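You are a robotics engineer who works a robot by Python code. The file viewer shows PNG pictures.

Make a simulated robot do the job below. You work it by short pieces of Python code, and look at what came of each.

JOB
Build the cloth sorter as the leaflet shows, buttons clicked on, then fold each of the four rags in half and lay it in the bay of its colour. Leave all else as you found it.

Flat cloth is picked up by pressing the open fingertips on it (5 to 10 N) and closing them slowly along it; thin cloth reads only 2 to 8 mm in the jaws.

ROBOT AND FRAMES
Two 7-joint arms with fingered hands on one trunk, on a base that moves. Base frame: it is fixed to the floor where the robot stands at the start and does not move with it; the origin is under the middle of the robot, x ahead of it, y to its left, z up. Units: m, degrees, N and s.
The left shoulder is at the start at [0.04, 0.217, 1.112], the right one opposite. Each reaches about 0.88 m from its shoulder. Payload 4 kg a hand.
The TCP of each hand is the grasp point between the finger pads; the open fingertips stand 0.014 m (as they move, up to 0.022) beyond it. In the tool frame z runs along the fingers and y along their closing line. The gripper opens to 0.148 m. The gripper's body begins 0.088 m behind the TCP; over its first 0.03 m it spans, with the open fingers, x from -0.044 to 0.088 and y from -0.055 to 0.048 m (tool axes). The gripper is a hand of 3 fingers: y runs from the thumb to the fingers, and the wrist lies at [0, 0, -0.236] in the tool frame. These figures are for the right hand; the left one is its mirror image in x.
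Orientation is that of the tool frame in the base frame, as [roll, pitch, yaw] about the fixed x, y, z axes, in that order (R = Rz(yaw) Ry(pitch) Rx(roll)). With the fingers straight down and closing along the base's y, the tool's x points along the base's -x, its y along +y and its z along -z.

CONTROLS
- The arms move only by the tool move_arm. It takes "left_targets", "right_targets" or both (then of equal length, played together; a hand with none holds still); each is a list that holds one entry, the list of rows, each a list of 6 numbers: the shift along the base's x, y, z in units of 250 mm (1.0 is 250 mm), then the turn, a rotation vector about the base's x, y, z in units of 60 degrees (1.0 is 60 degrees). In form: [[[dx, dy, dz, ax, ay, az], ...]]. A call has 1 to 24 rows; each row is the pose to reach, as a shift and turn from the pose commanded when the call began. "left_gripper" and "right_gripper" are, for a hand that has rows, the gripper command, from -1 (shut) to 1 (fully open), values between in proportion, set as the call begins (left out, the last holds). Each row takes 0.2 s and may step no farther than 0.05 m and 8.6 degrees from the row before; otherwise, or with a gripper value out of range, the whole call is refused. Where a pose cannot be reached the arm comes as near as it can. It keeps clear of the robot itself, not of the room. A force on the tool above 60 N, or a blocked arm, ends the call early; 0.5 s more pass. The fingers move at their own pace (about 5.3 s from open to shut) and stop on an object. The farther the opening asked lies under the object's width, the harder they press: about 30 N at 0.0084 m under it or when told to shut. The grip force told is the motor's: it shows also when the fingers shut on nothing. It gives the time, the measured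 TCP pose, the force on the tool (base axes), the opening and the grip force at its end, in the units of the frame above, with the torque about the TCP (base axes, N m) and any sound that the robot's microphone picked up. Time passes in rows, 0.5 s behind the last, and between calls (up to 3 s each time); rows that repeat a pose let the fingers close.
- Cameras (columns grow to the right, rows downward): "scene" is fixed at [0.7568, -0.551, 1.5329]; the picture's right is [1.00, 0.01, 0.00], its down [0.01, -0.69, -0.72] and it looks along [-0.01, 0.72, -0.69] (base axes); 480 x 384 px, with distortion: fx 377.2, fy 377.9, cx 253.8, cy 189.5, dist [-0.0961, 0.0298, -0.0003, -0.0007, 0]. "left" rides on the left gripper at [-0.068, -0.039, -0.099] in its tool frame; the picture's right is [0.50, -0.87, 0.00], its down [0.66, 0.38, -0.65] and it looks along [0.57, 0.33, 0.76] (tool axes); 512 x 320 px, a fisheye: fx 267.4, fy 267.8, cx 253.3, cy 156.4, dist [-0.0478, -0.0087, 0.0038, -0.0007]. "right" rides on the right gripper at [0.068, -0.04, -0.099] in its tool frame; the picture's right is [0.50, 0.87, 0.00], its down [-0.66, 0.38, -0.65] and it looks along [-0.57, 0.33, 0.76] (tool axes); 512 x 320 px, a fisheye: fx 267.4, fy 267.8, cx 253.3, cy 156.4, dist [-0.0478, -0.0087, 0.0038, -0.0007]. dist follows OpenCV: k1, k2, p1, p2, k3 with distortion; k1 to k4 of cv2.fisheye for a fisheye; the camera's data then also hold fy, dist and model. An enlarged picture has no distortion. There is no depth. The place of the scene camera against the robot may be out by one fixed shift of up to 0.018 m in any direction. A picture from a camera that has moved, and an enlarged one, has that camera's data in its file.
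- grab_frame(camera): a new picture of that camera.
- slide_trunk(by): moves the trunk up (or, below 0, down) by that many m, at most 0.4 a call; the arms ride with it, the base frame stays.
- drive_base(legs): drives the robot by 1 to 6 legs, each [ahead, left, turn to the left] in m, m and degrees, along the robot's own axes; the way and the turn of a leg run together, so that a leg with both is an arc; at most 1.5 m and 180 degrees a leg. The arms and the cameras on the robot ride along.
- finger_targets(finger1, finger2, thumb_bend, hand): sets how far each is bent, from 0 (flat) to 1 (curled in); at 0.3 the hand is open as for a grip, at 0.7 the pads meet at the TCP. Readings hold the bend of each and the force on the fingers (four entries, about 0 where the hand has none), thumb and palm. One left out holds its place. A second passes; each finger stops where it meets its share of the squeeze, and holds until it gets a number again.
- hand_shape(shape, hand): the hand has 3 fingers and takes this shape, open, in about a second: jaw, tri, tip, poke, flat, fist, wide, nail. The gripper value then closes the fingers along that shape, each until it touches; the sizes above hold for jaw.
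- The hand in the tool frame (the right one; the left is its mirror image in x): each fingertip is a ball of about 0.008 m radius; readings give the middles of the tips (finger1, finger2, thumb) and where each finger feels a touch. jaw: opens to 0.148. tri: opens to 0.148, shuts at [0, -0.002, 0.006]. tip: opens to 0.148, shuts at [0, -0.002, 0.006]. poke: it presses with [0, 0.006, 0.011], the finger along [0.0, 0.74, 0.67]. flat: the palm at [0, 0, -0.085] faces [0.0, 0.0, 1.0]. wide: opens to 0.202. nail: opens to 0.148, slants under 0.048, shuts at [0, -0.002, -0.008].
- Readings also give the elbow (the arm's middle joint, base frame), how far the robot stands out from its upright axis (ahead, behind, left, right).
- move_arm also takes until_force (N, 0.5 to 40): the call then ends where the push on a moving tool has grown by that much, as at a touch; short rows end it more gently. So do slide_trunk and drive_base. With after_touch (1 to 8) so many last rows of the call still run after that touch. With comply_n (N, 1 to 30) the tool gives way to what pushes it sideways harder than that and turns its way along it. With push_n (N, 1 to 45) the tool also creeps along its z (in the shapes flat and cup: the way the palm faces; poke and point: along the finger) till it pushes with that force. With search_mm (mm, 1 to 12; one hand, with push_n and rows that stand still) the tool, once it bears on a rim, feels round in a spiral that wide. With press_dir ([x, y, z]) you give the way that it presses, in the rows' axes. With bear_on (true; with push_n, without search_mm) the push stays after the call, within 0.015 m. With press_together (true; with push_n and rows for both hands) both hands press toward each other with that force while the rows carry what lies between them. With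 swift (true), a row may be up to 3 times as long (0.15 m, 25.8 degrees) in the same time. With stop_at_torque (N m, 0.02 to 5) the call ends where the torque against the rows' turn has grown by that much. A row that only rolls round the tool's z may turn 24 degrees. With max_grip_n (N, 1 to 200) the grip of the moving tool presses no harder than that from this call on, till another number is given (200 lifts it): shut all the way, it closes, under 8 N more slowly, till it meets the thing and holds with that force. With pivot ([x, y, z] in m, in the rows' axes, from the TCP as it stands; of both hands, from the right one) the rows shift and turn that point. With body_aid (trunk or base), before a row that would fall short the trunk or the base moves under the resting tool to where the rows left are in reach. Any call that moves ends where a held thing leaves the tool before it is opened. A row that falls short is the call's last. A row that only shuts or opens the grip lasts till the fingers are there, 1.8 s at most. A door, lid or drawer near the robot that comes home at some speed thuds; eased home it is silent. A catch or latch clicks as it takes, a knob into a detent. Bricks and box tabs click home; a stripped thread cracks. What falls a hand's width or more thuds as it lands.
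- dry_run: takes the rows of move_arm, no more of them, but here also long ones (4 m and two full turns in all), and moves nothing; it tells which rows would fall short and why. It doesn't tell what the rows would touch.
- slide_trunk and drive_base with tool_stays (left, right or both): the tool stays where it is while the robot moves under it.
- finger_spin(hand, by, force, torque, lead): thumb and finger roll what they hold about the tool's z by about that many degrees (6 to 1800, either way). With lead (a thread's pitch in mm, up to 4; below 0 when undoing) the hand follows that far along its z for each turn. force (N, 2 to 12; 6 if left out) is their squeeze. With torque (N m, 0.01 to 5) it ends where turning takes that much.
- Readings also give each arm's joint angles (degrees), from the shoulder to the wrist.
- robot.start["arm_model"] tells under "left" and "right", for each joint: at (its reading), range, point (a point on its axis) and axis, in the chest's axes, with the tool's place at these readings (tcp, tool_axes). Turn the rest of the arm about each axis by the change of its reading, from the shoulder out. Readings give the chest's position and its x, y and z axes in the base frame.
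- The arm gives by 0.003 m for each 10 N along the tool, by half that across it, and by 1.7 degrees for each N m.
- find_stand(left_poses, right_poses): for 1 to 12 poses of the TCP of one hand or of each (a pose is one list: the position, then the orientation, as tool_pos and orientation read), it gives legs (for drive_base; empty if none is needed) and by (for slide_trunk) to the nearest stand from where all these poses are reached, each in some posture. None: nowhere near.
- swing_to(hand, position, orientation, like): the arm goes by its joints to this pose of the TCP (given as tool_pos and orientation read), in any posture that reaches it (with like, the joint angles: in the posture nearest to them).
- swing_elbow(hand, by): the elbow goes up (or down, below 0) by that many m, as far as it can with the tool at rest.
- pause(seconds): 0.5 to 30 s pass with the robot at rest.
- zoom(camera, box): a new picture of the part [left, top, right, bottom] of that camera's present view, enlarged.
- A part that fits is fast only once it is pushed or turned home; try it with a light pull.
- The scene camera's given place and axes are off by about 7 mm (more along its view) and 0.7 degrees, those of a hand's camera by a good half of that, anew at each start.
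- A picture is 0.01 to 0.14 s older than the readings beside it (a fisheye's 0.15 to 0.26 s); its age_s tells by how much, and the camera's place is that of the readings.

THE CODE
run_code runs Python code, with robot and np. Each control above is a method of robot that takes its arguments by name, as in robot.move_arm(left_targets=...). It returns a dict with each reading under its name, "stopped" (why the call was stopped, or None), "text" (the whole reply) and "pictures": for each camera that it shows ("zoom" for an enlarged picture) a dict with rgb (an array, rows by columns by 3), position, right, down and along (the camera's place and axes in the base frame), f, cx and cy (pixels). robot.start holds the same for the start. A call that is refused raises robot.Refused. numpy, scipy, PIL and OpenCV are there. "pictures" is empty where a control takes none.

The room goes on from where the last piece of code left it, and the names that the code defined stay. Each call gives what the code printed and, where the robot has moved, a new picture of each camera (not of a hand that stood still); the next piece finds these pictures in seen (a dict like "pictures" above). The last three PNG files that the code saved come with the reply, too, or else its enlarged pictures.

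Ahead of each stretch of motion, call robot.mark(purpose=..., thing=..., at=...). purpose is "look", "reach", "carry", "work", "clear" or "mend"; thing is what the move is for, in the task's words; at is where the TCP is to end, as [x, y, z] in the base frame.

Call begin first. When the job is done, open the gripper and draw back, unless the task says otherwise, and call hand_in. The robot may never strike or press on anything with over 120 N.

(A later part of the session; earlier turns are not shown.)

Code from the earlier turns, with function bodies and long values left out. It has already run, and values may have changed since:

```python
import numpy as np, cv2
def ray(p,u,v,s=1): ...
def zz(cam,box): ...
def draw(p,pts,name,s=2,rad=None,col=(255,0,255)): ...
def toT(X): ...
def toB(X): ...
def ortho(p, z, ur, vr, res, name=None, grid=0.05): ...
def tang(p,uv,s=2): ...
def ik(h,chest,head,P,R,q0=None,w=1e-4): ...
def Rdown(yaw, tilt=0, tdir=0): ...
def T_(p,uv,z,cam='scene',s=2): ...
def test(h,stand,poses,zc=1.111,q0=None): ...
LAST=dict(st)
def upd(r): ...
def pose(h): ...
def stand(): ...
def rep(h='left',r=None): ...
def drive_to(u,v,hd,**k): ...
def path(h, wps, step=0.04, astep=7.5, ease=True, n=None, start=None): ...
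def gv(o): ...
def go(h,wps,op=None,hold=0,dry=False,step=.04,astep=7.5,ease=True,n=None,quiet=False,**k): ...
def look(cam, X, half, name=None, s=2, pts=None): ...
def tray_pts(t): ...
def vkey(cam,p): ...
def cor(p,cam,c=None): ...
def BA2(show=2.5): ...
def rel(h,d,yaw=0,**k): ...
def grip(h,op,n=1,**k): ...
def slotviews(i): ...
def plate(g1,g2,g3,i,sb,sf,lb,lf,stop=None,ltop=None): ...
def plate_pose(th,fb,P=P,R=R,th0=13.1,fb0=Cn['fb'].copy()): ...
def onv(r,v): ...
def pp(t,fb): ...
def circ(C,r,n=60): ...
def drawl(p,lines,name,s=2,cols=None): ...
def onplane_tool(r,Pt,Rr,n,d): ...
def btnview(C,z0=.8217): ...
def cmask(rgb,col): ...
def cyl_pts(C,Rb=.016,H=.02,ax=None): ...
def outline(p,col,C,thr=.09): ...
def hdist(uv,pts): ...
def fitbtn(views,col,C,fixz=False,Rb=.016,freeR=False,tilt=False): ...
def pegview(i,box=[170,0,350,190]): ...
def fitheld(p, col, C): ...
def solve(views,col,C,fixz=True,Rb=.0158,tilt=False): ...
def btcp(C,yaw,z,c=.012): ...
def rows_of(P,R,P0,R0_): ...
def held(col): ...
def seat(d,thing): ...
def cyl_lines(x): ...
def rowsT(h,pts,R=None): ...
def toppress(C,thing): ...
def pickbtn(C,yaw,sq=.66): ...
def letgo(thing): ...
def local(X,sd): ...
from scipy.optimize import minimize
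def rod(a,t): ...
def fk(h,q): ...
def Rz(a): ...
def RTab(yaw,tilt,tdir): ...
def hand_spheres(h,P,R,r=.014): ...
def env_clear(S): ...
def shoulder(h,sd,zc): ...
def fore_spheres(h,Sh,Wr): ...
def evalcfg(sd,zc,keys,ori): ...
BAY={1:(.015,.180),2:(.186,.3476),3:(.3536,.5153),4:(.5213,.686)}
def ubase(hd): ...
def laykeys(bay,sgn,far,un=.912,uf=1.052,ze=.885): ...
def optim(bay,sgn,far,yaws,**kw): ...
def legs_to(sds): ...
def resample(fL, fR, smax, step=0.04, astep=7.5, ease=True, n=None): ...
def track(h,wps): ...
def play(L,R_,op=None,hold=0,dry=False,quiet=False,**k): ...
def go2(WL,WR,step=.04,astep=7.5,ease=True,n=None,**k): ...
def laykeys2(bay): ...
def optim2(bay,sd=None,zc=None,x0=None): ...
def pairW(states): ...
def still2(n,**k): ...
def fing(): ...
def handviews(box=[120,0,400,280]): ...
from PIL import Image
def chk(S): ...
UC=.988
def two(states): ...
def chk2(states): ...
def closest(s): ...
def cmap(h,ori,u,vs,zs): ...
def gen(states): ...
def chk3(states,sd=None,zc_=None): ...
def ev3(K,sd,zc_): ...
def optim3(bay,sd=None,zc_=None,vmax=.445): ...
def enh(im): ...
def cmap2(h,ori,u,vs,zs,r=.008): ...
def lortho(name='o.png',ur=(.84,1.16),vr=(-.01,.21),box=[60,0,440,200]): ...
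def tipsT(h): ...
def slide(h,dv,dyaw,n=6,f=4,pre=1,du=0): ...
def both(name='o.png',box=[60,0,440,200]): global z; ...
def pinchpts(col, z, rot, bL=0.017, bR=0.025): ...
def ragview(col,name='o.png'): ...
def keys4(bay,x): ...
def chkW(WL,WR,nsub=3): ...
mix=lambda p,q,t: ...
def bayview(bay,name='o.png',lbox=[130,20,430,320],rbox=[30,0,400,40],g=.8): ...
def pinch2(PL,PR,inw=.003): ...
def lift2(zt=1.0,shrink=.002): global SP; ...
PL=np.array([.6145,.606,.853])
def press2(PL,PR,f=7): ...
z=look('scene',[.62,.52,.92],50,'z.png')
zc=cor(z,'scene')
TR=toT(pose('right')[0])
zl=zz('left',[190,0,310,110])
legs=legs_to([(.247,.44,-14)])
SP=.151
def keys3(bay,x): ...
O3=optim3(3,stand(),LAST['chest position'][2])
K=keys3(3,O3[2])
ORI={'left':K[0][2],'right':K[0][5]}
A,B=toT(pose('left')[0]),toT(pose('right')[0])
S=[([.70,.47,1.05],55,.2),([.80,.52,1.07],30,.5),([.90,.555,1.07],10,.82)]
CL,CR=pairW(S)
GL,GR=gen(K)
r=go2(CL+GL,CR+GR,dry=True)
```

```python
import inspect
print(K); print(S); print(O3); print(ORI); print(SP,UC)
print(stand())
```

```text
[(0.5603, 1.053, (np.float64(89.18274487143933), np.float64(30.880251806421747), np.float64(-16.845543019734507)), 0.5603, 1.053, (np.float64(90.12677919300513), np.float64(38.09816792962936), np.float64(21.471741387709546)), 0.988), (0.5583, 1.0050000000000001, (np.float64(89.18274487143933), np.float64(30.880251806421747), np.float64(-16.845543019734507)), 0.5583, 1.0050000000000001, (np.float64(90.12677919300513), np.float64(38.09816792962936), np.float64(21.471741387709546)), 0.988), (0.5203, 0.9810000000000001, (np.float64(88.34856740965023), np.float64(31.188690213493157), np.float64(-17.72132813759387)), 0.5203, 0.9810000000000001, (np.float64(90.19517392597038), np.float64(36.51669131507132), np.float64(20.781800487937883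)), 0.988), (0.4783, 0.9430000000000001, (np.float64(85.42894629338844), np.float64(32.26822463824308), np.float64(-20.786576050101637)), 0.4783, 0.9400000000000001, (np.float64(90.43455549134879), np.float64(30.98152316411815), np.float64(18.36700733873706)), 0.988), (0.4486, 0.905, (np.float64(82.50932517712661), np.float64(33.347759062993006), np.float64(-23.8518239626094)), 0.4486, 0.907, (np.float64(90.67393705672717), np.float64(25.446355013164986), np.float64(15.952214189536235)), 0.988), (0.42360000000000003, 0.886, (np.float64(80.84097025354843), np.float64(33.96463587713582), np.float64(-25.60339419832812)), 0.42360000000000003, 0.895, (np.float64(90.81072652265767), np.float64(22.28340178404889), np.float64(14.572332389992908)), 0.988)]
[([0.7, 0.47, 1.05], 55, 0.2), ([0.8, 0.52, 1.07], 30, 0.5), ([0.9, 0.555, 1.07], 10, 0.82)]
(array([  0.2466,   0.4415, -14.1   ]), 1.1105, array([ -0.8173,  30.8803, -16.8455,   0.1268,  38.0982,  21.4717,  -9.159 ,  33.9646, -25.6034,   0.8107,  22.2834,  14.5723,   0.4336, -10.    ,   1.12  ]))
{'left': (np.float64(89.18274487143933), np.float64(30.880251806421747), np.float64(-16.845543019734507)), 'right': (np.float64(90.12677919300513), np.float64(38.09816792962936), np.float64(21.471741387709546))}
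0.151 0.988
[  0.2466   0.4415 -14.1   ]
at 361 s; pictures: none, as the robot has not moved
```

```python
def plan3(x,S):
    global ORI
    K=keys3(3,x); ORI={'left':K[0][2],'right':K[0][5]}
    CL,CR=pairW(S); GL,GR=gen(K); return K,CL,CR,GL,GR
for mod in ({4:42,5:32},{4:41,5:21},{3:-6,4:40,5:25}):
    x=O3[2].copy()
    for k_,v_ in mod.items(): x[k_]=v_
    K,CL,CR,GL,GR=plan3(x,S)
    print(mod); chkW(CL+GL,CR+GR)
    go2(CL+GL[:2],CR+GR[:2],dry=True)
    go2(CL+GL,CR+GR,dry=True)
```

```text
{4: 42, 5: 32}
[[0.434 0.469 0.046 0.154 0.218]
 [0.507 0.519 0.05  0.143 0.181]
 [0.567 0.564 0.041 0.145 0.141]
 [0.628 0.614 0.037 0.126 0.125]
 [0.619 0.606 0.037 0.082 0.078]
 [0.619 0.594 0.036 0.047 0.05 ]
 [0.62  0.599 0.032 0.02  0.024]
 [0.623 0.613 0.026 0.018 0.024]
 [0.628 0.62  0.022 0.024 0.012]]
16 rows: ['every row is in reach']
20 rows: ['every row is in reach']
{4: 41, 5: 21}
[[0.434 0.466 0.046 0.154 0.218]
 [0.507 0.517 0.05  0.143 0.181]
 [0.567 0.566 0.041 0.145 0.142]
 [0.628 0.618 0.037 0.126 0.126]
 [0.619 0.609 0.037 0.082 0.079]
 [0.619 0.597 0.036 0.047 0.049]
 [0.62  0.601 0.031 0.02  0.024]
 [0.623 0.614 0.025 0.018 0.024]
 [0.628 0.62  0.022 0.024 0.012]]
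16 rows: ['every row is in reach']
20 rows: ['every row is in reach']
{3: -6, 4: 40, 5: 25}
[[0.434 0.468 0.045 0.154 0.218]
 [0.507 0.52  0.049 0.143 0.181]
 [0.567 0.569 0.039 0.145 0.141]
 [0.628 0.62  0.035 0.126 0.125]
 [0.619 0.612 0.035 0.082 0.078]
 [0.619 0.599 0.034 0.047 0.05 ]
 [0.62  0.602 0.03  0.02  0.024]
 [0.623 0.614 0.025 0.018 0.024]
 [0.628 0.62  0.022 0.024 0.012]]
16 rows: ['every row is in reach']
21 rows: ['every row is in reach']
at 361 s; pictures: scene
```

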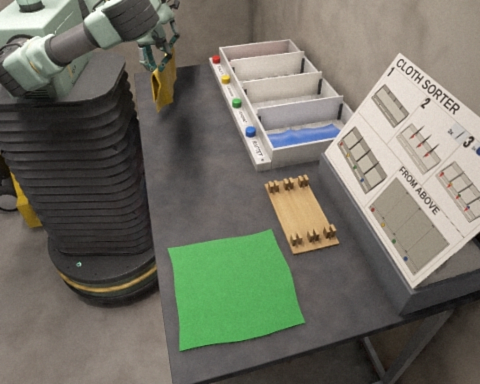

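```python
x=O3[2].copy(); x[4]=41; x[5]=21
K,CL,CR,GL,GR=plan3(x,S)
robot.mark(purpose='carry',thing='yellow rag',at=[float(t) for t in toB(GL[1][0])])
r=go2(CL+GL[:2],CR+GR[:2],step=.04)
a_,b_=handviews([100,0,420,320])
look('scene',[.99,.52,.93],50,'s.png')
```

```text
t 365.8 stop None | left T [1.0645 0.5584 1.0042] yaw 86.99 z [ 0.4904 -0.1506 -0.8584] F [-1.6  0.4  0. ] M [-0.04 -0.11  0.03] open 0.0139 grip 19.5 q [ 100.   30.  -93.   48. -116.   80.  -81.]
t 365.8 stop None | right T [0.9124 0.5585 1.0041] yaw 94.88 z [ 0.6125  0.2333 -0.7552] F [ 0.6  0.2 -0.4] M [-0.03 -0.01 -0.01] open 0.0164 grip 19.6 q [ 100.  -19.  -92.   53. -126.   70.  136.]
at 367 s; pictures: scene, right, left, hv.png, s.png
```

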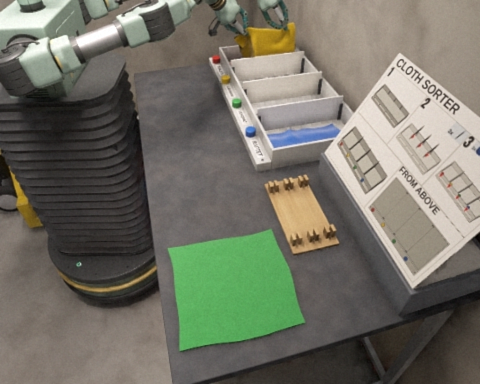

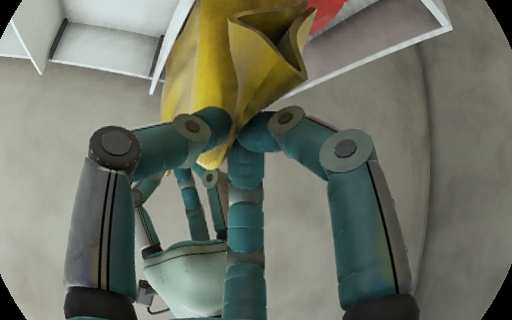

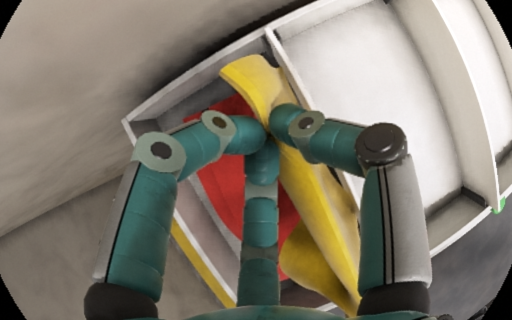

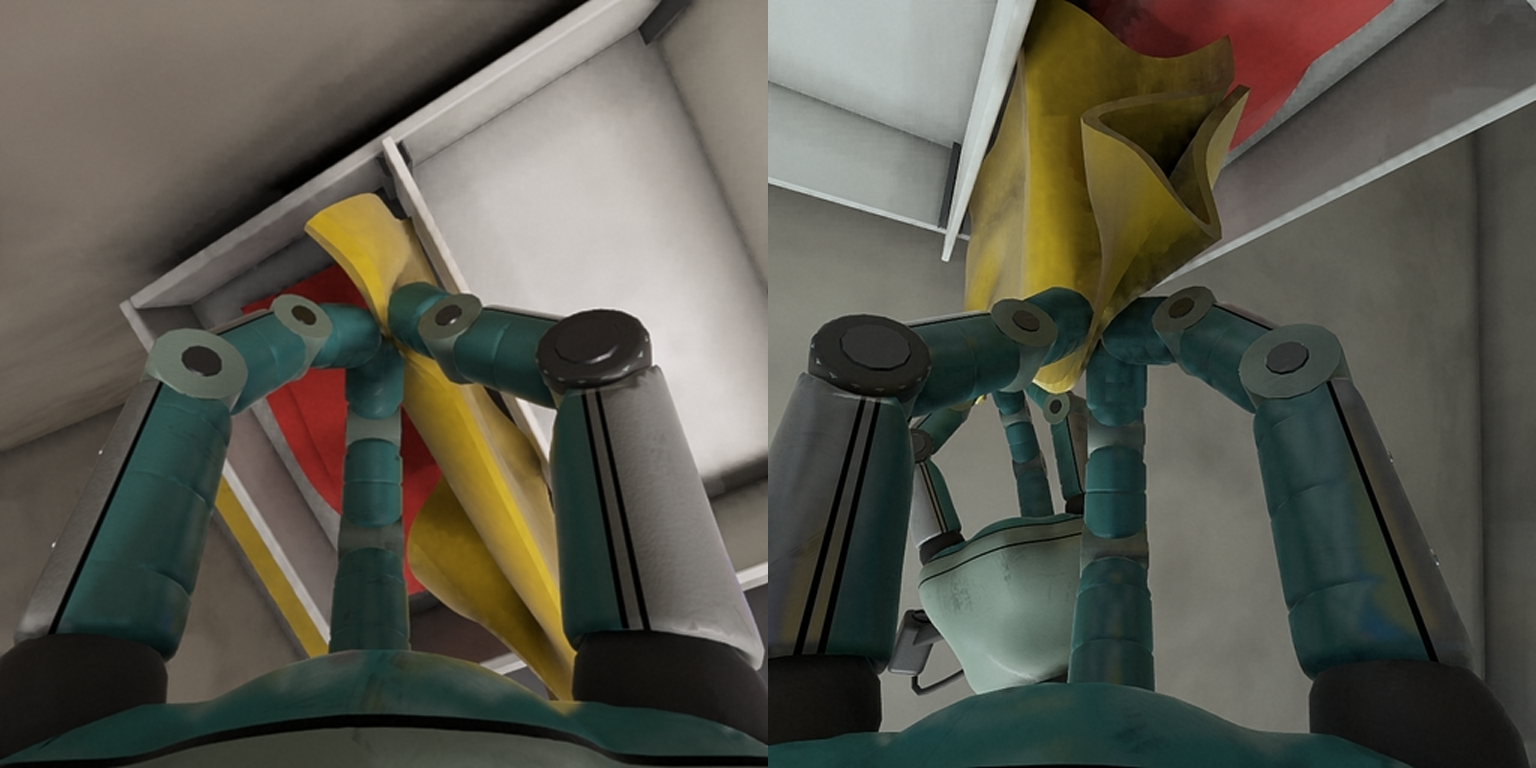

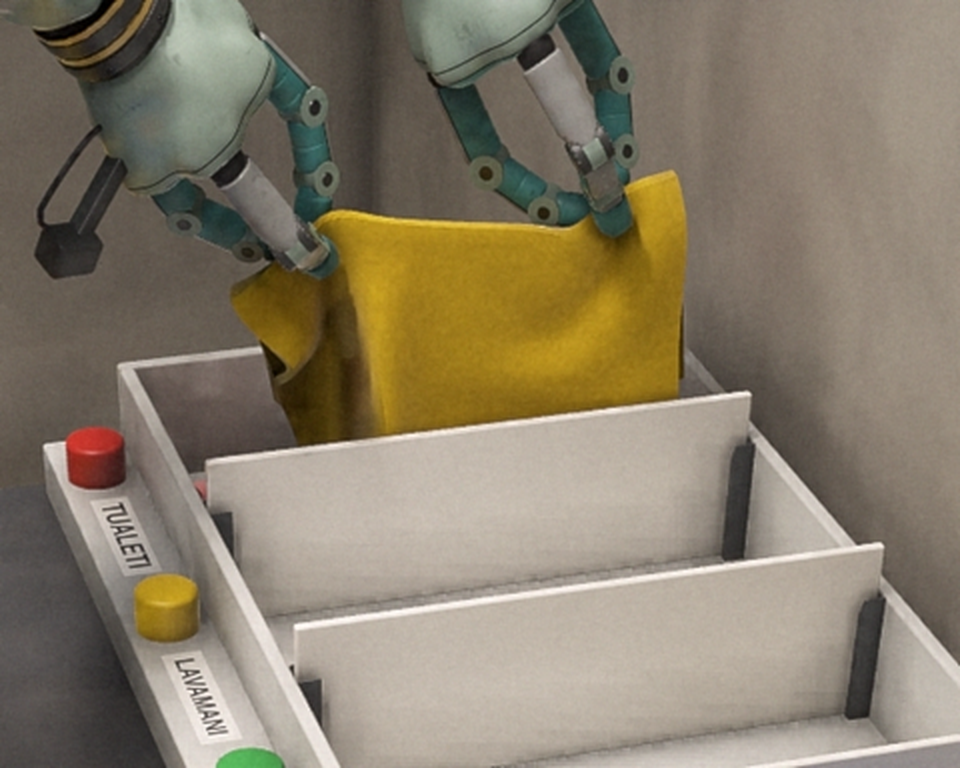

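```python
robot.mark(purpose='work',thing='yellow rag',at=[float(t) for t in toB(GL[-1][0])])
r=go2(GL[2:],GR[2:],step=.018)
a_,b_=handviews([100,0,420,320])
look('scene',[.99,.44,.88],50,'s.png')
```

```text
t 369.9 stop None | left T [1.063  0.4232 0.8861] yaw 78.09 z [ 0.5067 -0.2409 -0.8278] F [-1.1  0.3 -0.2] M [-0.06 -0.13  0.03] open 0.0137 grip 20.0 q [  88.   18.  -90.   44. -118.   64.  -74.]
t 369.9 stop None | right T [0.9129 0.4236 0.8953] yaw 92.01 z [ 0.3681  0.0987 -0.9245] F [0.3 0.4 0.2] M [-0.06  0.03  0.  ] open 0.0164 grip 19.9 q [  94.  -11.  -97.   48. -116.   79.  114.]
at 370 s; pictures: scene, right, left, hv.png, s.png
```

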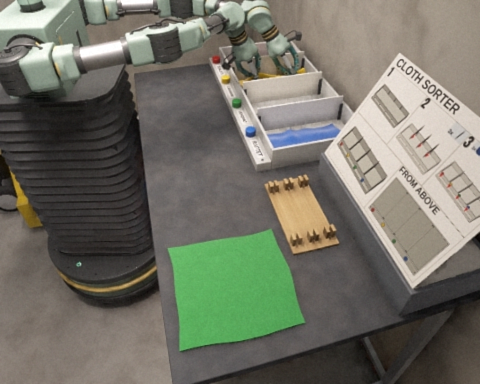

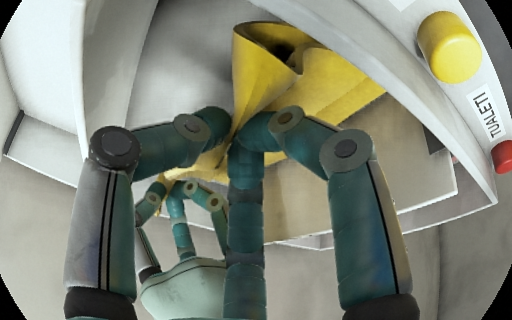

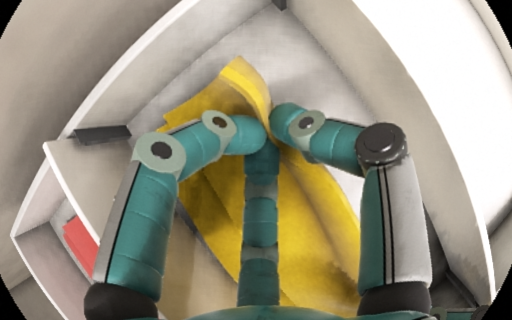

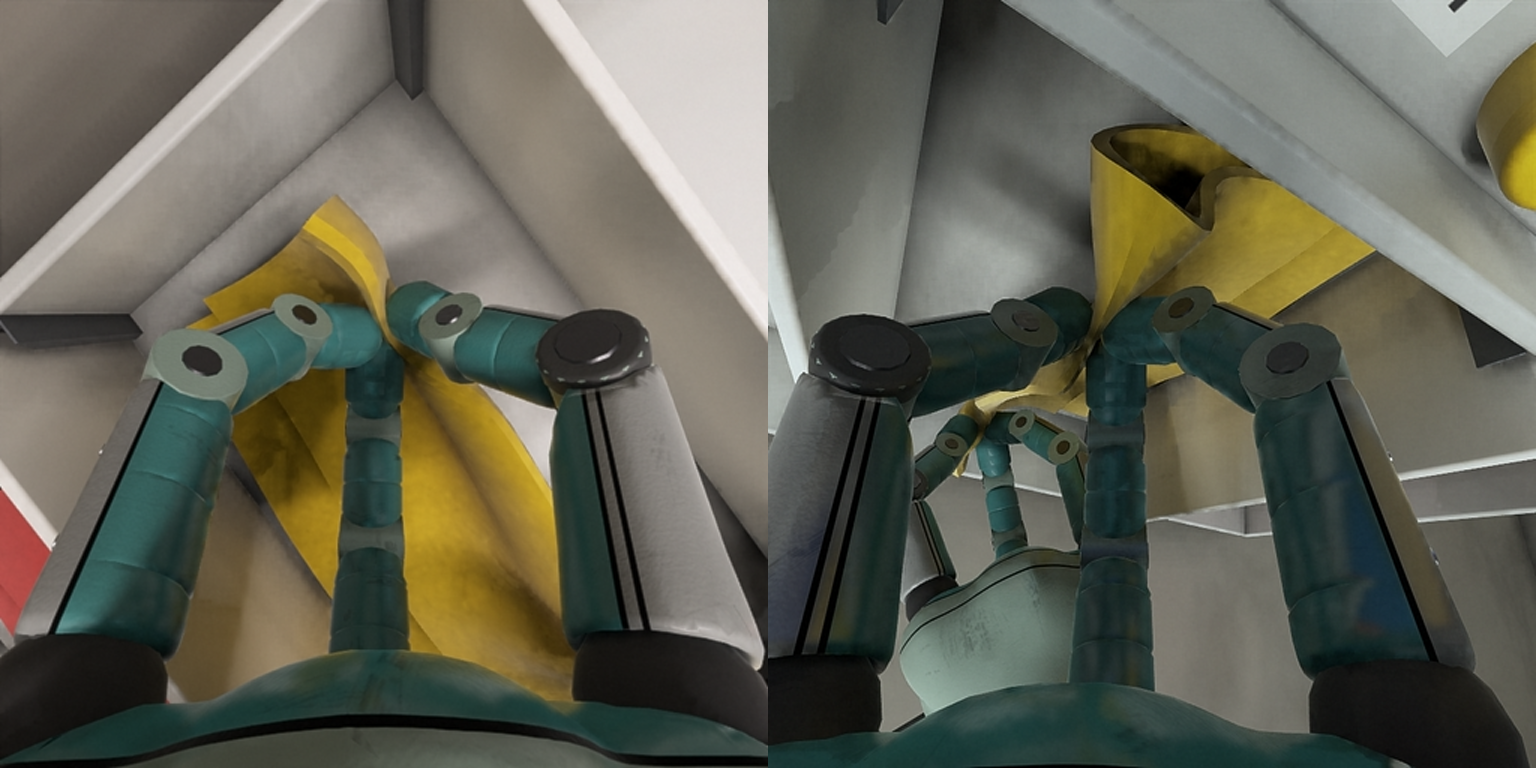

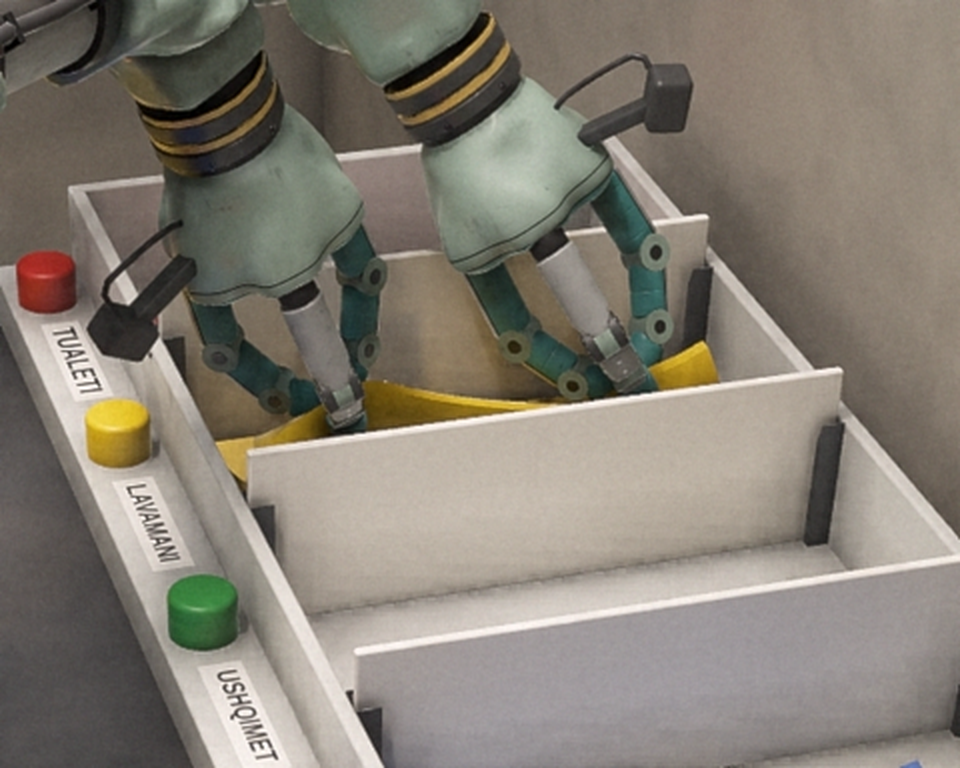

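```python
zl,zr=bayview(3,lbox=[130,20,430,320],rbox=[180,0,480,300])
Image.fromarray(np.hstack([zl['rgb'],zr['rgb']])).save('hv.png'); print(zl['rgb'].shape)
```

```text
(512, 512, 3)
at 370 s; pictures: o.png, hv.png
```

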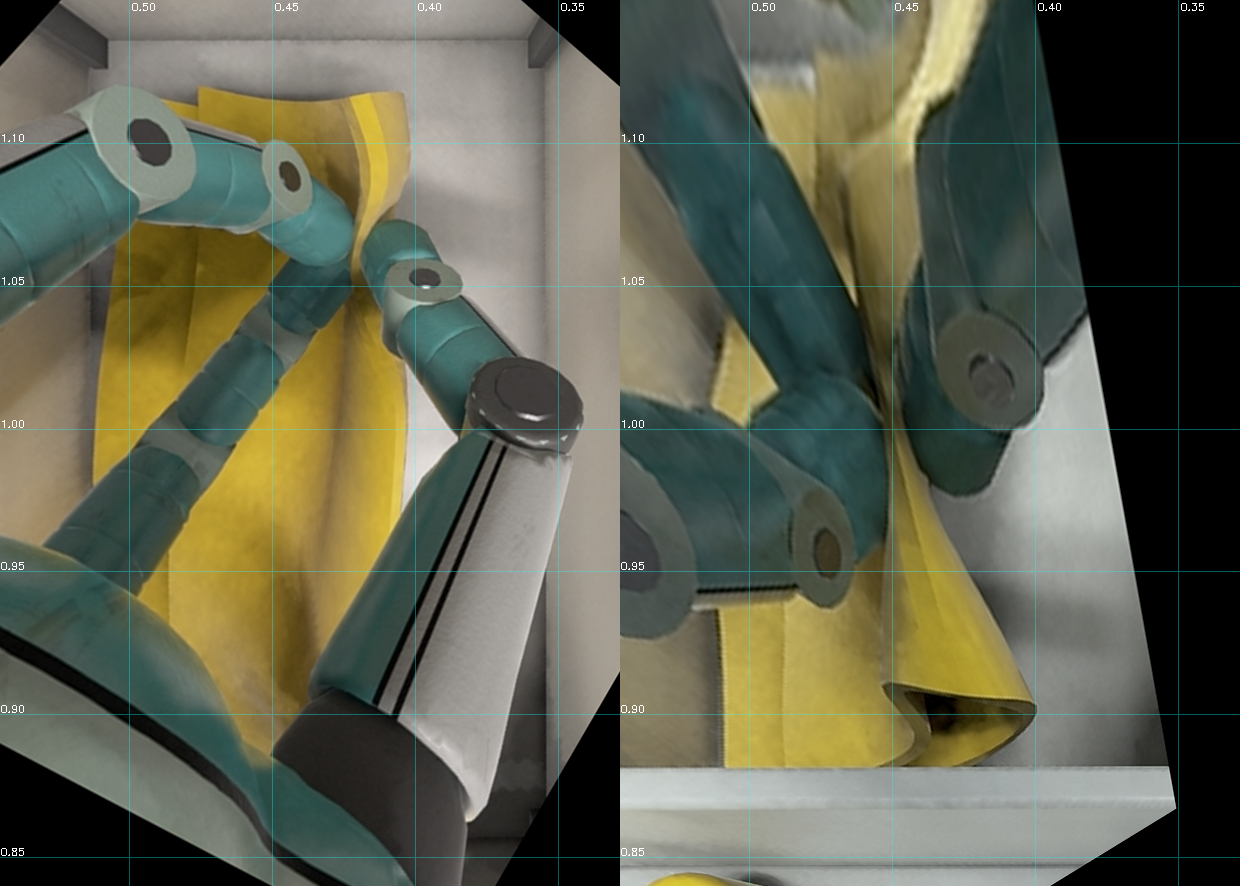

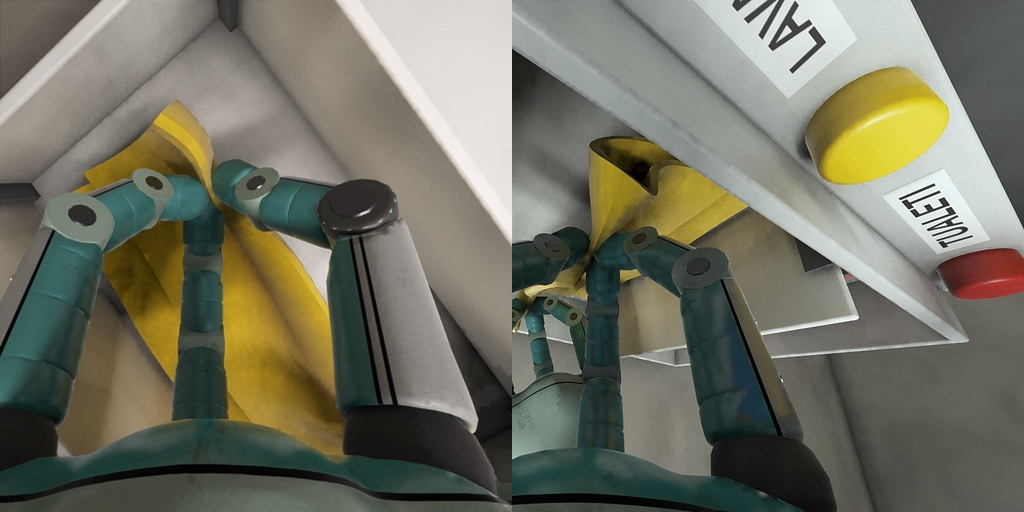

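```python
oL,oR=K[5][2],K[5][5]; oLm,oRm=K[4][2],K[4][5]; oL3,oR3=K[3][2],K[3][5]
M1=[(.447,.909,oLm,.447,.914,oRm,UC),(.474,.934,oL3,.474,.936,oR3,UC),(.488,.936,oL3,.488,.938,oR3,UC),(.483,.922,oL3,.483,.925,oR3,UC),(.465,.905,oLm,.465,.909,oRm,UC),(.441,.886,oL,.441,.893,oR,UC)]
A,B=gen(M1); chkW(A,B); go2(A,B,dry=True,step=.015)
```

```text
[[0.623 0.613 0.025 0.02  0.03 ]
 [0.62  0.599 0.03  0.017 0.024]
 [0.618 0.604 0.03  0.009 0.015]
 [0.618 0.602 0.03  0.002 0.01 ]
 [0.619 0.619 0.025 0.002 0.023]
 [0.624 0.625 0.022 0.021 0.015]]
12 rows: ['every row is in reach']
at 370 s; pictures: scene
```

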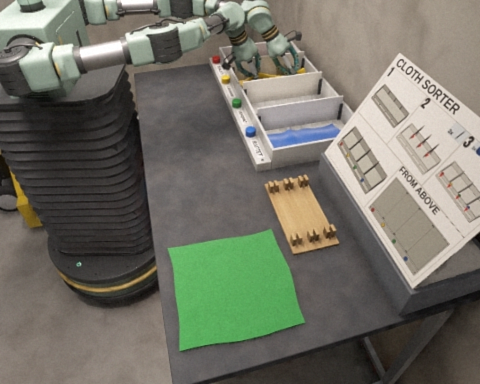

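```python
def optst(vz,o0,sd=None,zc_=None,want=.012):
    sd=stand() if sd is None else sd; zc_=LAST['chest position'][2] if zc_ is None else zc_
    x0=np.r_[o0[0],o0[1]]
    def st(x): return [(v,zL,tuple(x[:3]),v,zR,tuple(x[3:]),UC) for v,zL,zR in vz]
    def cost(y):
        x=x0+y*10; o=ev3(st(x),sd,zc_); pen=lambda v:np.sum(np.maximum(v,0)**2)
        return 1e5*(pen(o[:,:2]-.628)+pen(.02-o[:,2])+3*pen(want-o[:,3:]))+np.sum(y**2)*.2+(x[1]**2+x[4]**2)/2000
    r=minimize(cost,np.zeros(6),method='BFGS',options=dict(maxiter=40,eps=1e-3)); x=x0+r.x*10
    print(x.round(0)); print(ev3(st(x),sd,zc_).round(3)); return x
xm=optst([(.488,.936,.938),(.483,.923,.925),(.465,.906,.909)],(oLm,oRm))
xe=optst([(.441,.884,.891)],(oL,oR))
```

```text
[105.  30. -18.  92.  26.  17.]
[[0.624 0.628 0.02  0.015 0.016]
 [0.625 0.625 0.02  0.012 0.012]
 [0.628 0.619 0.02  0.017 0.023]]
[ 81.  33. -25.  91.  22.  15.]
[[0.628 0.628 0.02  0.022 0.015]]
at 370 s; pictures: none, as the robot has not moved
```

```python
oLx=(98,31,-19); oRx=(92,28,17)
M1=[(.445,.910,(87,33,-23),.445,.915,(91,25,16),UC),(.470,.934,oLx,.470,.937,oRx,UC),(.486,.937,oLx,.486,.940,oRx,UC)]
M2=[(.481,.923,oLx,.481,.926,oRx,UC),(.463,.905,(95,31,-20),.463,.909,(91,25,16),UC),(.441,.885,(84,33,-25),.441,.892,oR,UC)]
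A,B=gen(M1+M2); chkW(A,B)
robot.mark(purpose='work',thing='yellow rag',at=[float(t) for t in toB(A[2][0])])
r=go2(A[:3],B[:3],step=.018)
zl,zr=bayview(3,lbox=[130,20,430,320],rbox=[150,0,450,300])
Image.fromarray(np.hstack([zl['rgb'],zr['rgb']])).resize((1536,768),Image.BICUBIC).save('hv.png')
```

```text
[[0.624 0.616 0.022 0.026 0.031]
 [0.625 0.614 0.022 0.025 0.029]
 [0.622 0.62  0.022 0.014 0.018]
 [0.622 0.618 0.022 0.009 0.014]
 [0.626 0.622 0.02  0.014 0.025]
 [0.627 0.625 0.021 0.024 0.015]]
t 372.3 stop None | left T [1.0637 0.486  0.9376] yaw 94.55 z [ 0.4862 -0.1661 -0.8579] F [-1.6 -0.4 -0.4] M [ 0.06 -0.23  0.07] open 0.0135 grip 20.0 q [  94.   23.  -92.   46. -118.   74.  -63.]
t 372.3 stop None | right T [0.9126 0.4855 0.9403] yaw 93.50 z [ 0.4499  0.1367 -0.8826] F [0.3 0.  0.2] M [-0.04  0.02  0.01] open 0.0164 grip 20.4 q [  97.  -16.  -95.   47. -118.   77.  119.]
at 372 s; pictures: scene, right, left, o.png, hv.png
```

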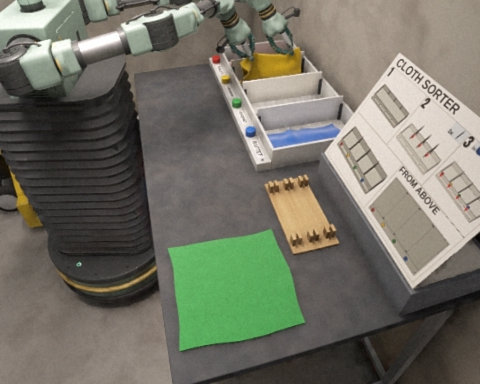

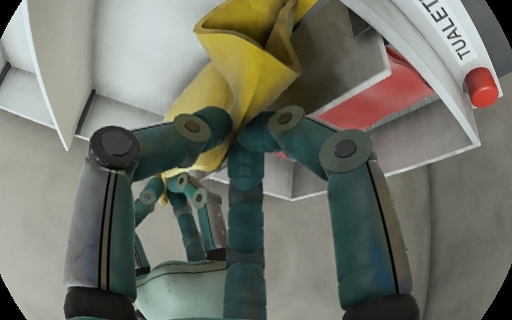

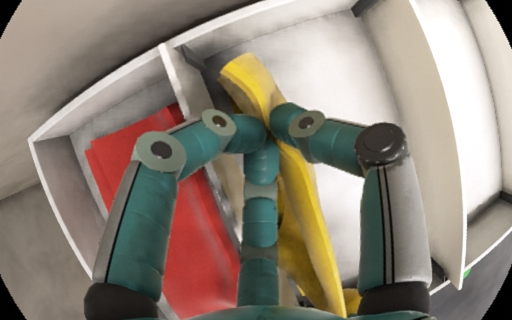

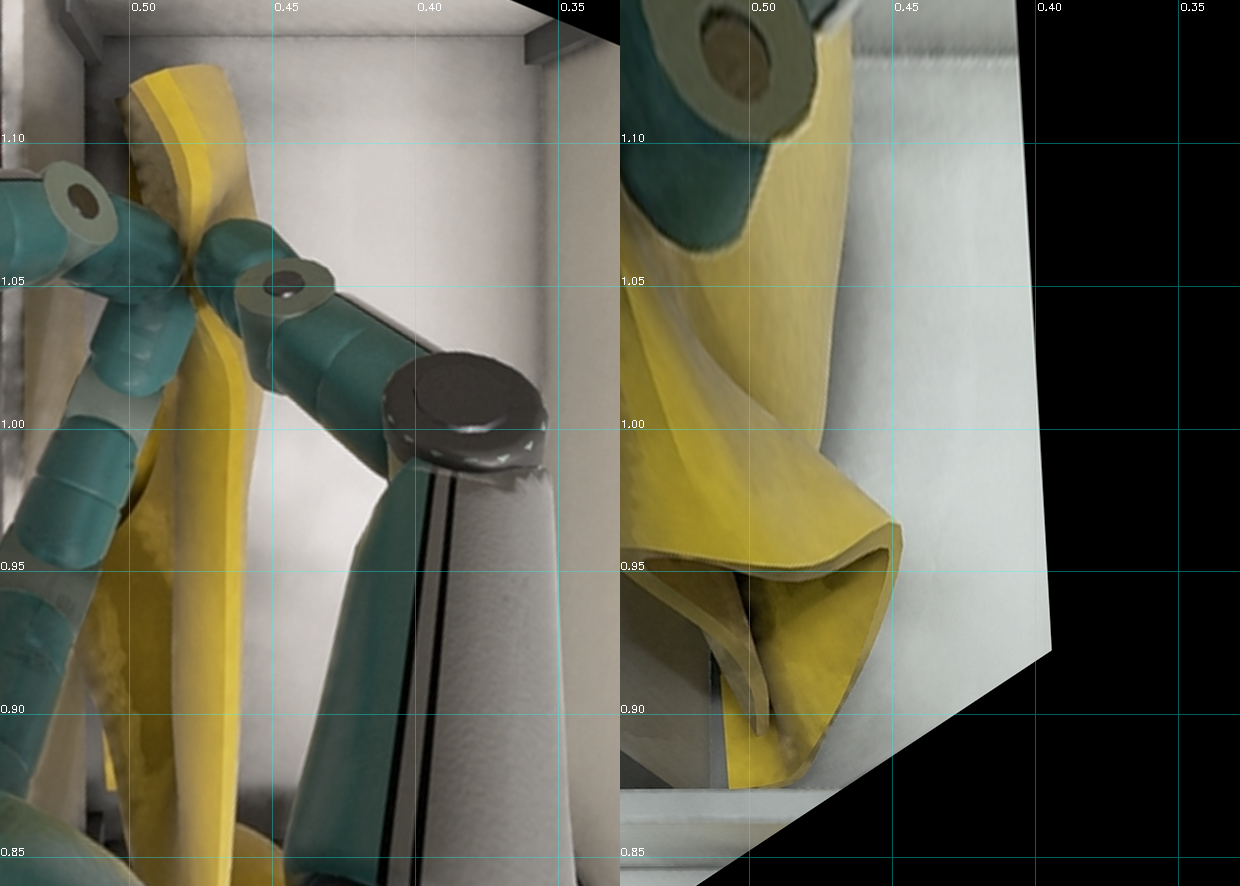

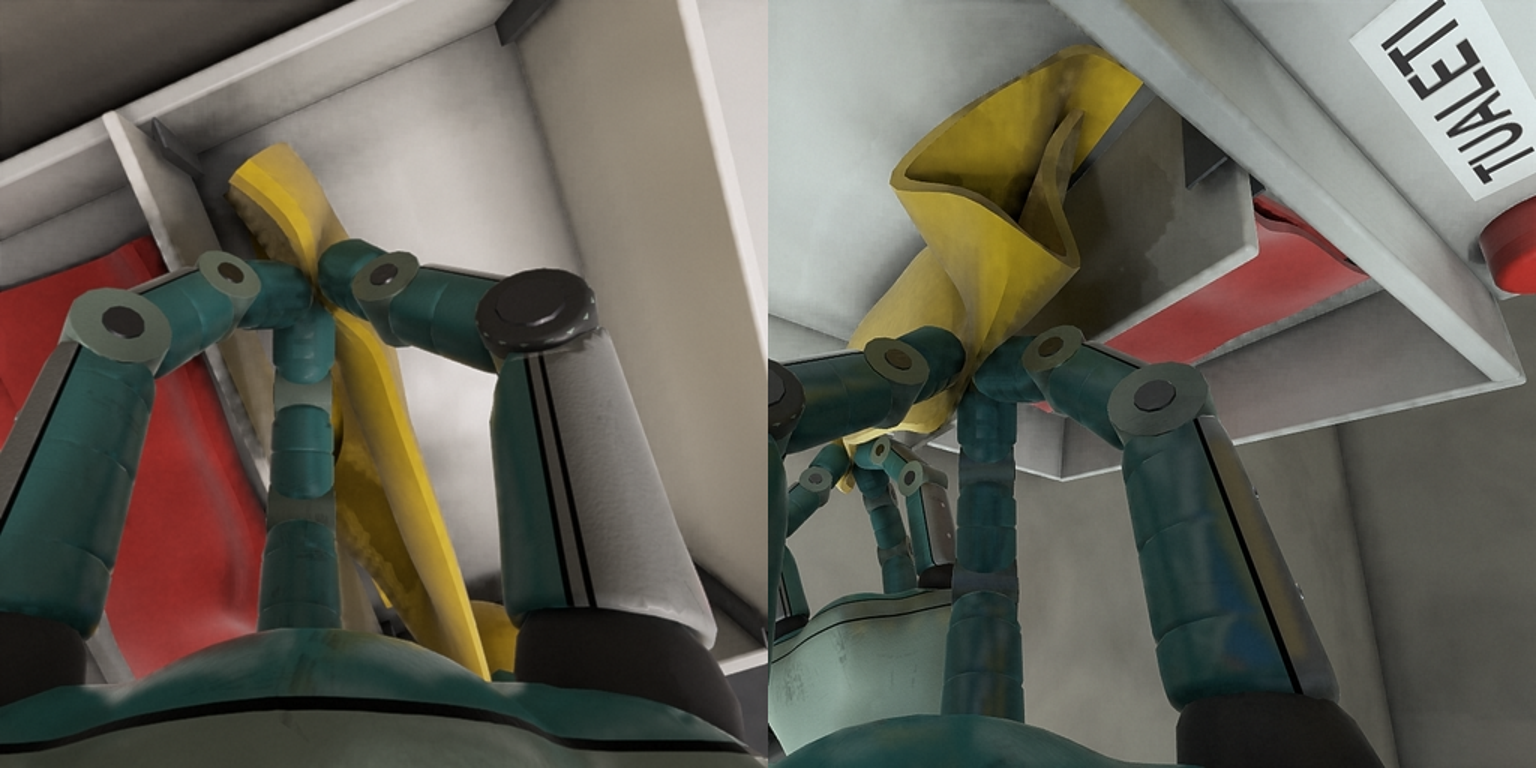

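```python
M2=[(.478,.926,oLx,.477,.931,oRx,UC),(.460,.906,(93,31,-21),.459,.912,(91,25,16),UC),(.439,.885,(84,33,-25),.438,.892,oR,UC)]
A,B=gen(M2); chkW(A,B)
robot.mark(purpose='work',thing='yellow rag',at=[float(t) for t in toB(A[2][0])])
r=go2(A,B,step=.016)
zl,zr=bayview(3,lbox=[130,20,430,320],rbox=[150,0,450,300])
Image.fromarray(np.hstack([zl['rgb'],zr['rgb']])).resize((1536,768),Image.BICUBIC).save('hv.png')
```

```text
[[0.623 0.617 0.022 0.014 0.02 ]
 [0.627 0.621 0.021 0.016 0.029]
 [0.627 0.624 0.022 0.026 0.015]]
t 374.1 stop None | left T [1.0635 0.4388 0.8841] yaw 81.25 z [ 0.4895 -0.2337 -0.8401] F [-1.2 -0.3  0. ] M [ 0.05 -0.11  0.07] open 0.0135 grip 19.5 q [  88.   19.  -90.   43. -117.   65.  -73.]
t 374.1 stop None | right T [0.9123 0.4384 0.8924] yaw 91.85 z [ 0.3651  0.0917 -0.9264] F [0.  0.5 0.3] M [-0.09  0.01 -0.01] open 0.0164 grip 20.1 q [  93.  -14.  -98.   45. -116.   79.  113.]
at 374 s; pictures: scene, right, left, o.png, hv.png
```

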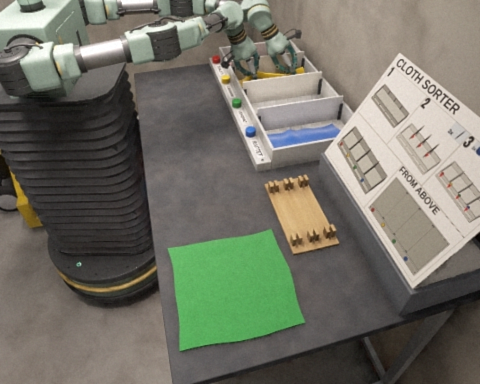

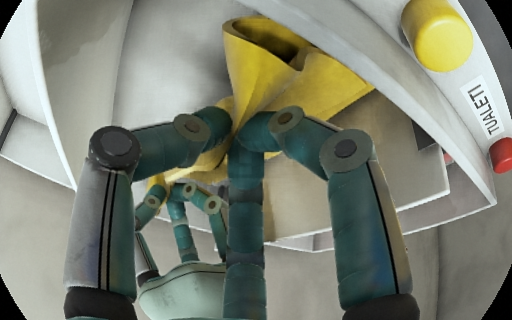

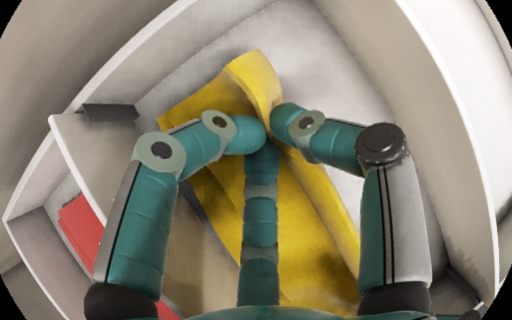

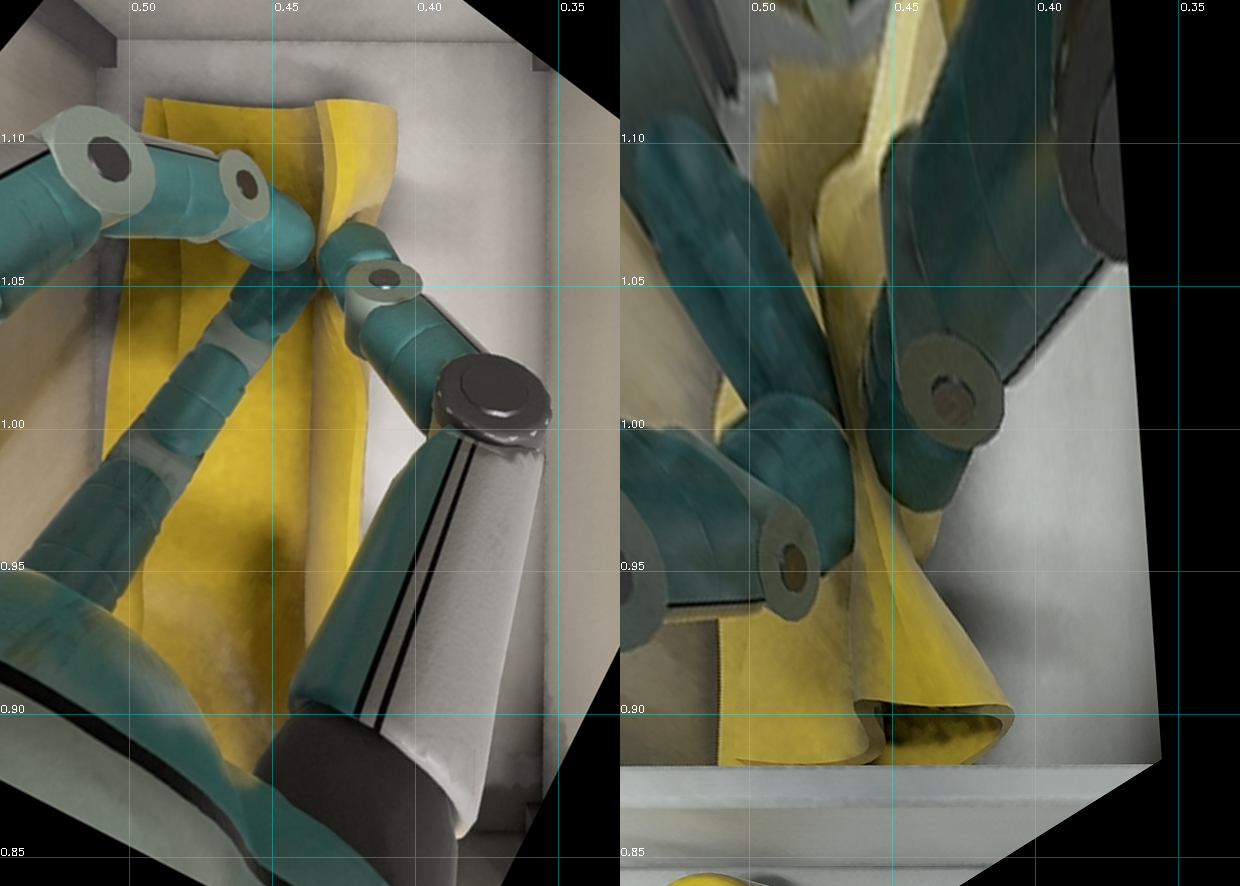

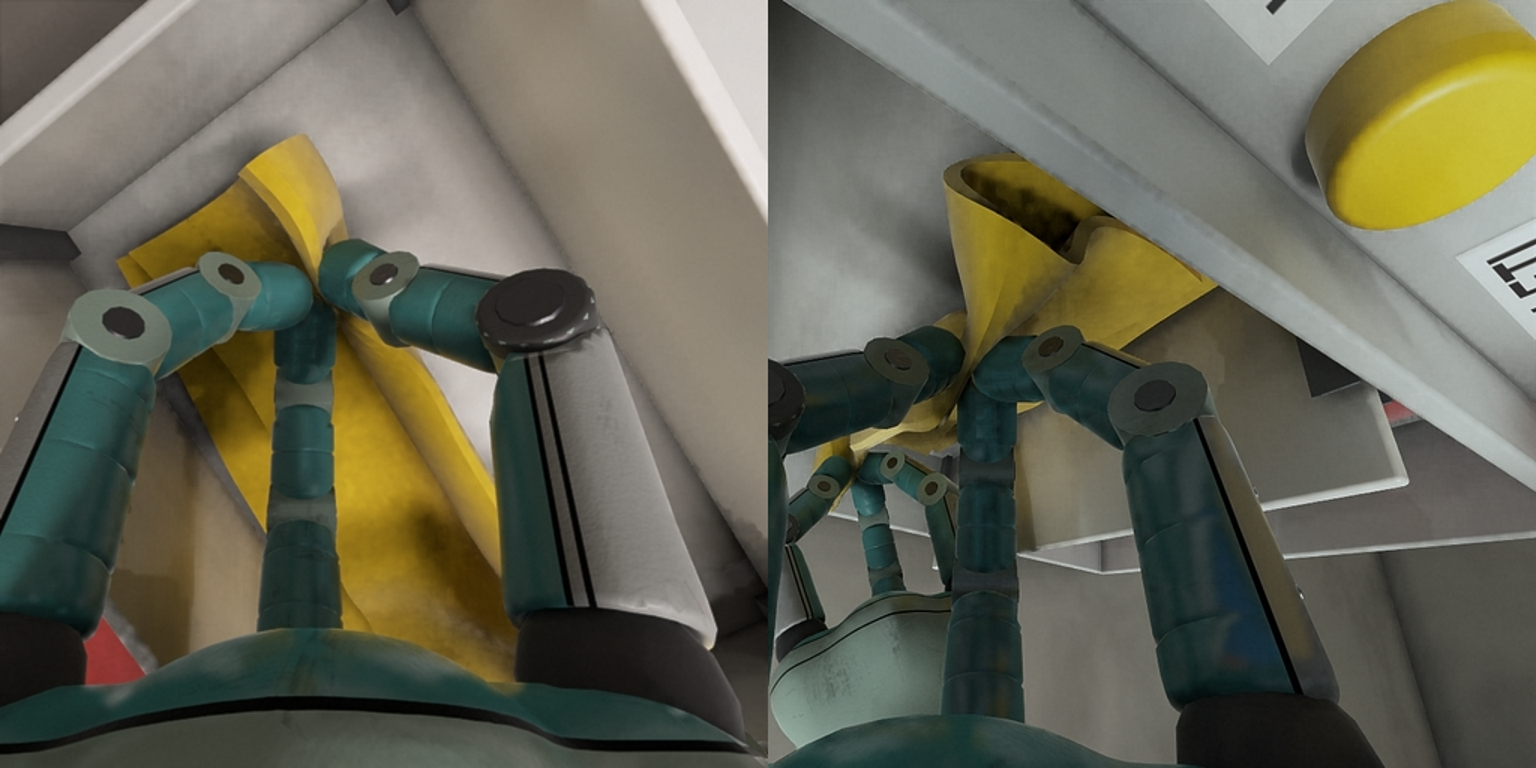

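```python
PLn,RLn=pose('left'); PRn,RRn=pose('right'); PLn=toT(PLn); PRn=toT(PRn)
WL=[(PLn+[-.004,.004,.04],RLn),(np.array([1.05,.485,1.0]),Rdown(84,33,-25)),(np.array([1.04,.53,1.05]),Rdown(84,30,-25))]
WR=[(PRn,RRn),(np.array([.912,.434,.890]),Rdown(91,14,10)),(np.array([.911,.430,.884]),Rdown(90,0,0))]
chkW(WL,WR); go2(WL,WR,dry=True)
```

```text
[[0.623 0.625 0.026 0.03  0.015]
 [0.61  0.655 0.056 0.069 0.018]
 [0.615 0.71  0.047 0.117 0.018]]
7 rows: ['right hand would fall short: row 5, 6, 7 (row 5: joint 2 at its end (1 is at the shoulder); short by 0.004 m and 9.0 degrees; no clear posture reaches the last pose from here; it does with the base 0.2 m ahead and 0.0 to the left; it does with the tool turned by [9.0, -29.0, 0.0] degrees about the base axes; with body_aid the robot looks for a place from which the rows are in reach)']
at 374 s; pictures: scene
```

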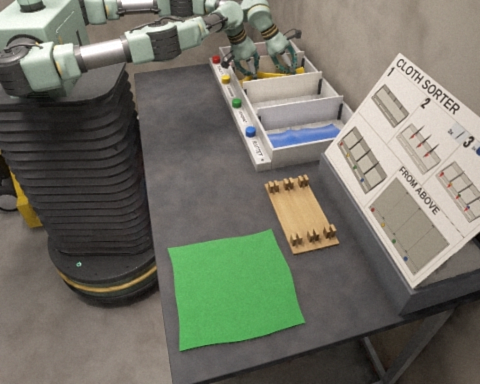

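```python
WL=[(PLn+[0,-.003,0],RLn)]; WR=[(np.array([.910,.430,.890]),Rdown(91,18,13))]
chkW(WL,WR)
robot.mark(purpose='work',thing='yellow rag',at=[float(t) for t in toB(WR[0][0])])
r=go2(WL,WR,n=2,ease=False)
robot.mark(purpose='clear',thing='yellow rag',at=[float(t) for t in toB([1.04,.46,1.05])])
still2(5,left_gripper=gv(.04),right_gripper=gv(.036))
PLn,RLn=pose('left'); PRn,RRn=pose('right'); PLn=toT(PLn); PRn=toT(PRn)
WL=[(PLn+[-.004,.002,.05],RLn),(np.array([1.04,.47,1.05]),RLn)]
WR=[(PRn+[0,.002,.05],RRn),(np.array([.895,.45,1.06]),Rdown(91,22,15))]
chkW(WL,WR)
r=go2(WL,WR,step=.035)
zl,zr=bayview(3)
Image.fromarray(np.hstack([cv2.resize(zl['rgb'],(768,768),interpolation=cv2.INTER_CUBIC),cv2.resize(zr['rgb'],(768,768),interpolation=cv2.INTER_CUBIC)])).save('hv.png')
```

```text
[[0.629 0.636 0.018 0.029 0.014]]
t 375.5 stop None | left T [1.0636 0.4362 0.8841] yaw 81.25 z [ 0.4895 -0.2337 -0.8401] F [-1.2  0.2 -0.1] M [-0.03 -0.11  0.03] open 0.0135 grip 19.7 q [  88.   18.  -90.   42. -117.   65.  -73.]
t 375.5 stop None | right T [0.9112 0.4302 0.8898] yaw 91.52 z [ 0.3046  0.0714 -0.9498] F [-0.1  0.8 -0.1] M [-0.1  -0.03 -0.02] open 0.0164 grip 20.1 q [  93.  -16.  -98.   37. -113.   84.  105.]
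t 378.2 stop None | left T [1.0636 0.4361 0.8841] yaw 81.25 z [ 0.4895 -0.2337 -0.8401] F [-0.9  0.3 -0.1] M [-0.03 -0.11  0.02] open 0.0405 grip 0.0 q [  88.   18.  -90.   42. -117.   65.  -73.]
t 378.2 stop None | right T [0.91   0.43   0.8895] yaw 91.52 z [ 0.3029  0.0713 -0.9503] F [0.3 0.5 0.6] M [-0.08  0.07 -0.01] open 0.0358 grip 0.1 q [  93.  -16.  -98.   37. -113.   84.  106.]
[[0.624 0.638 0.018 0.04  0.049]
 [0.613 0.635 0.026 0.122 0.14 ]]
t 380.1 stop None | left T [1.0393 0.4702 1.0507] yaw 81.25 z [ 0.4895 -0.2337 -0.8401] F [-0.9 -0.3 -0.8] M [ 0.03 -0.21  0.07] open 0.0405 grip 0.0 q [ 104.   25.  -90.   51. -117.   83.  -78.]
t 380.1 stop None | right T [0.895  0.4504 1.0604] yaw 91.82 z [ 0.3602  0.0917 -0.9283] F [0.4 0.8 0.1] M [-0.14  0.05 -0.04] open 0.0358 grip 0.2 q [ 110.  -17.  -94.   36. -108.   95.  100.]
at 380 s; pictures: scene, right, left, o.png, hv.png
```

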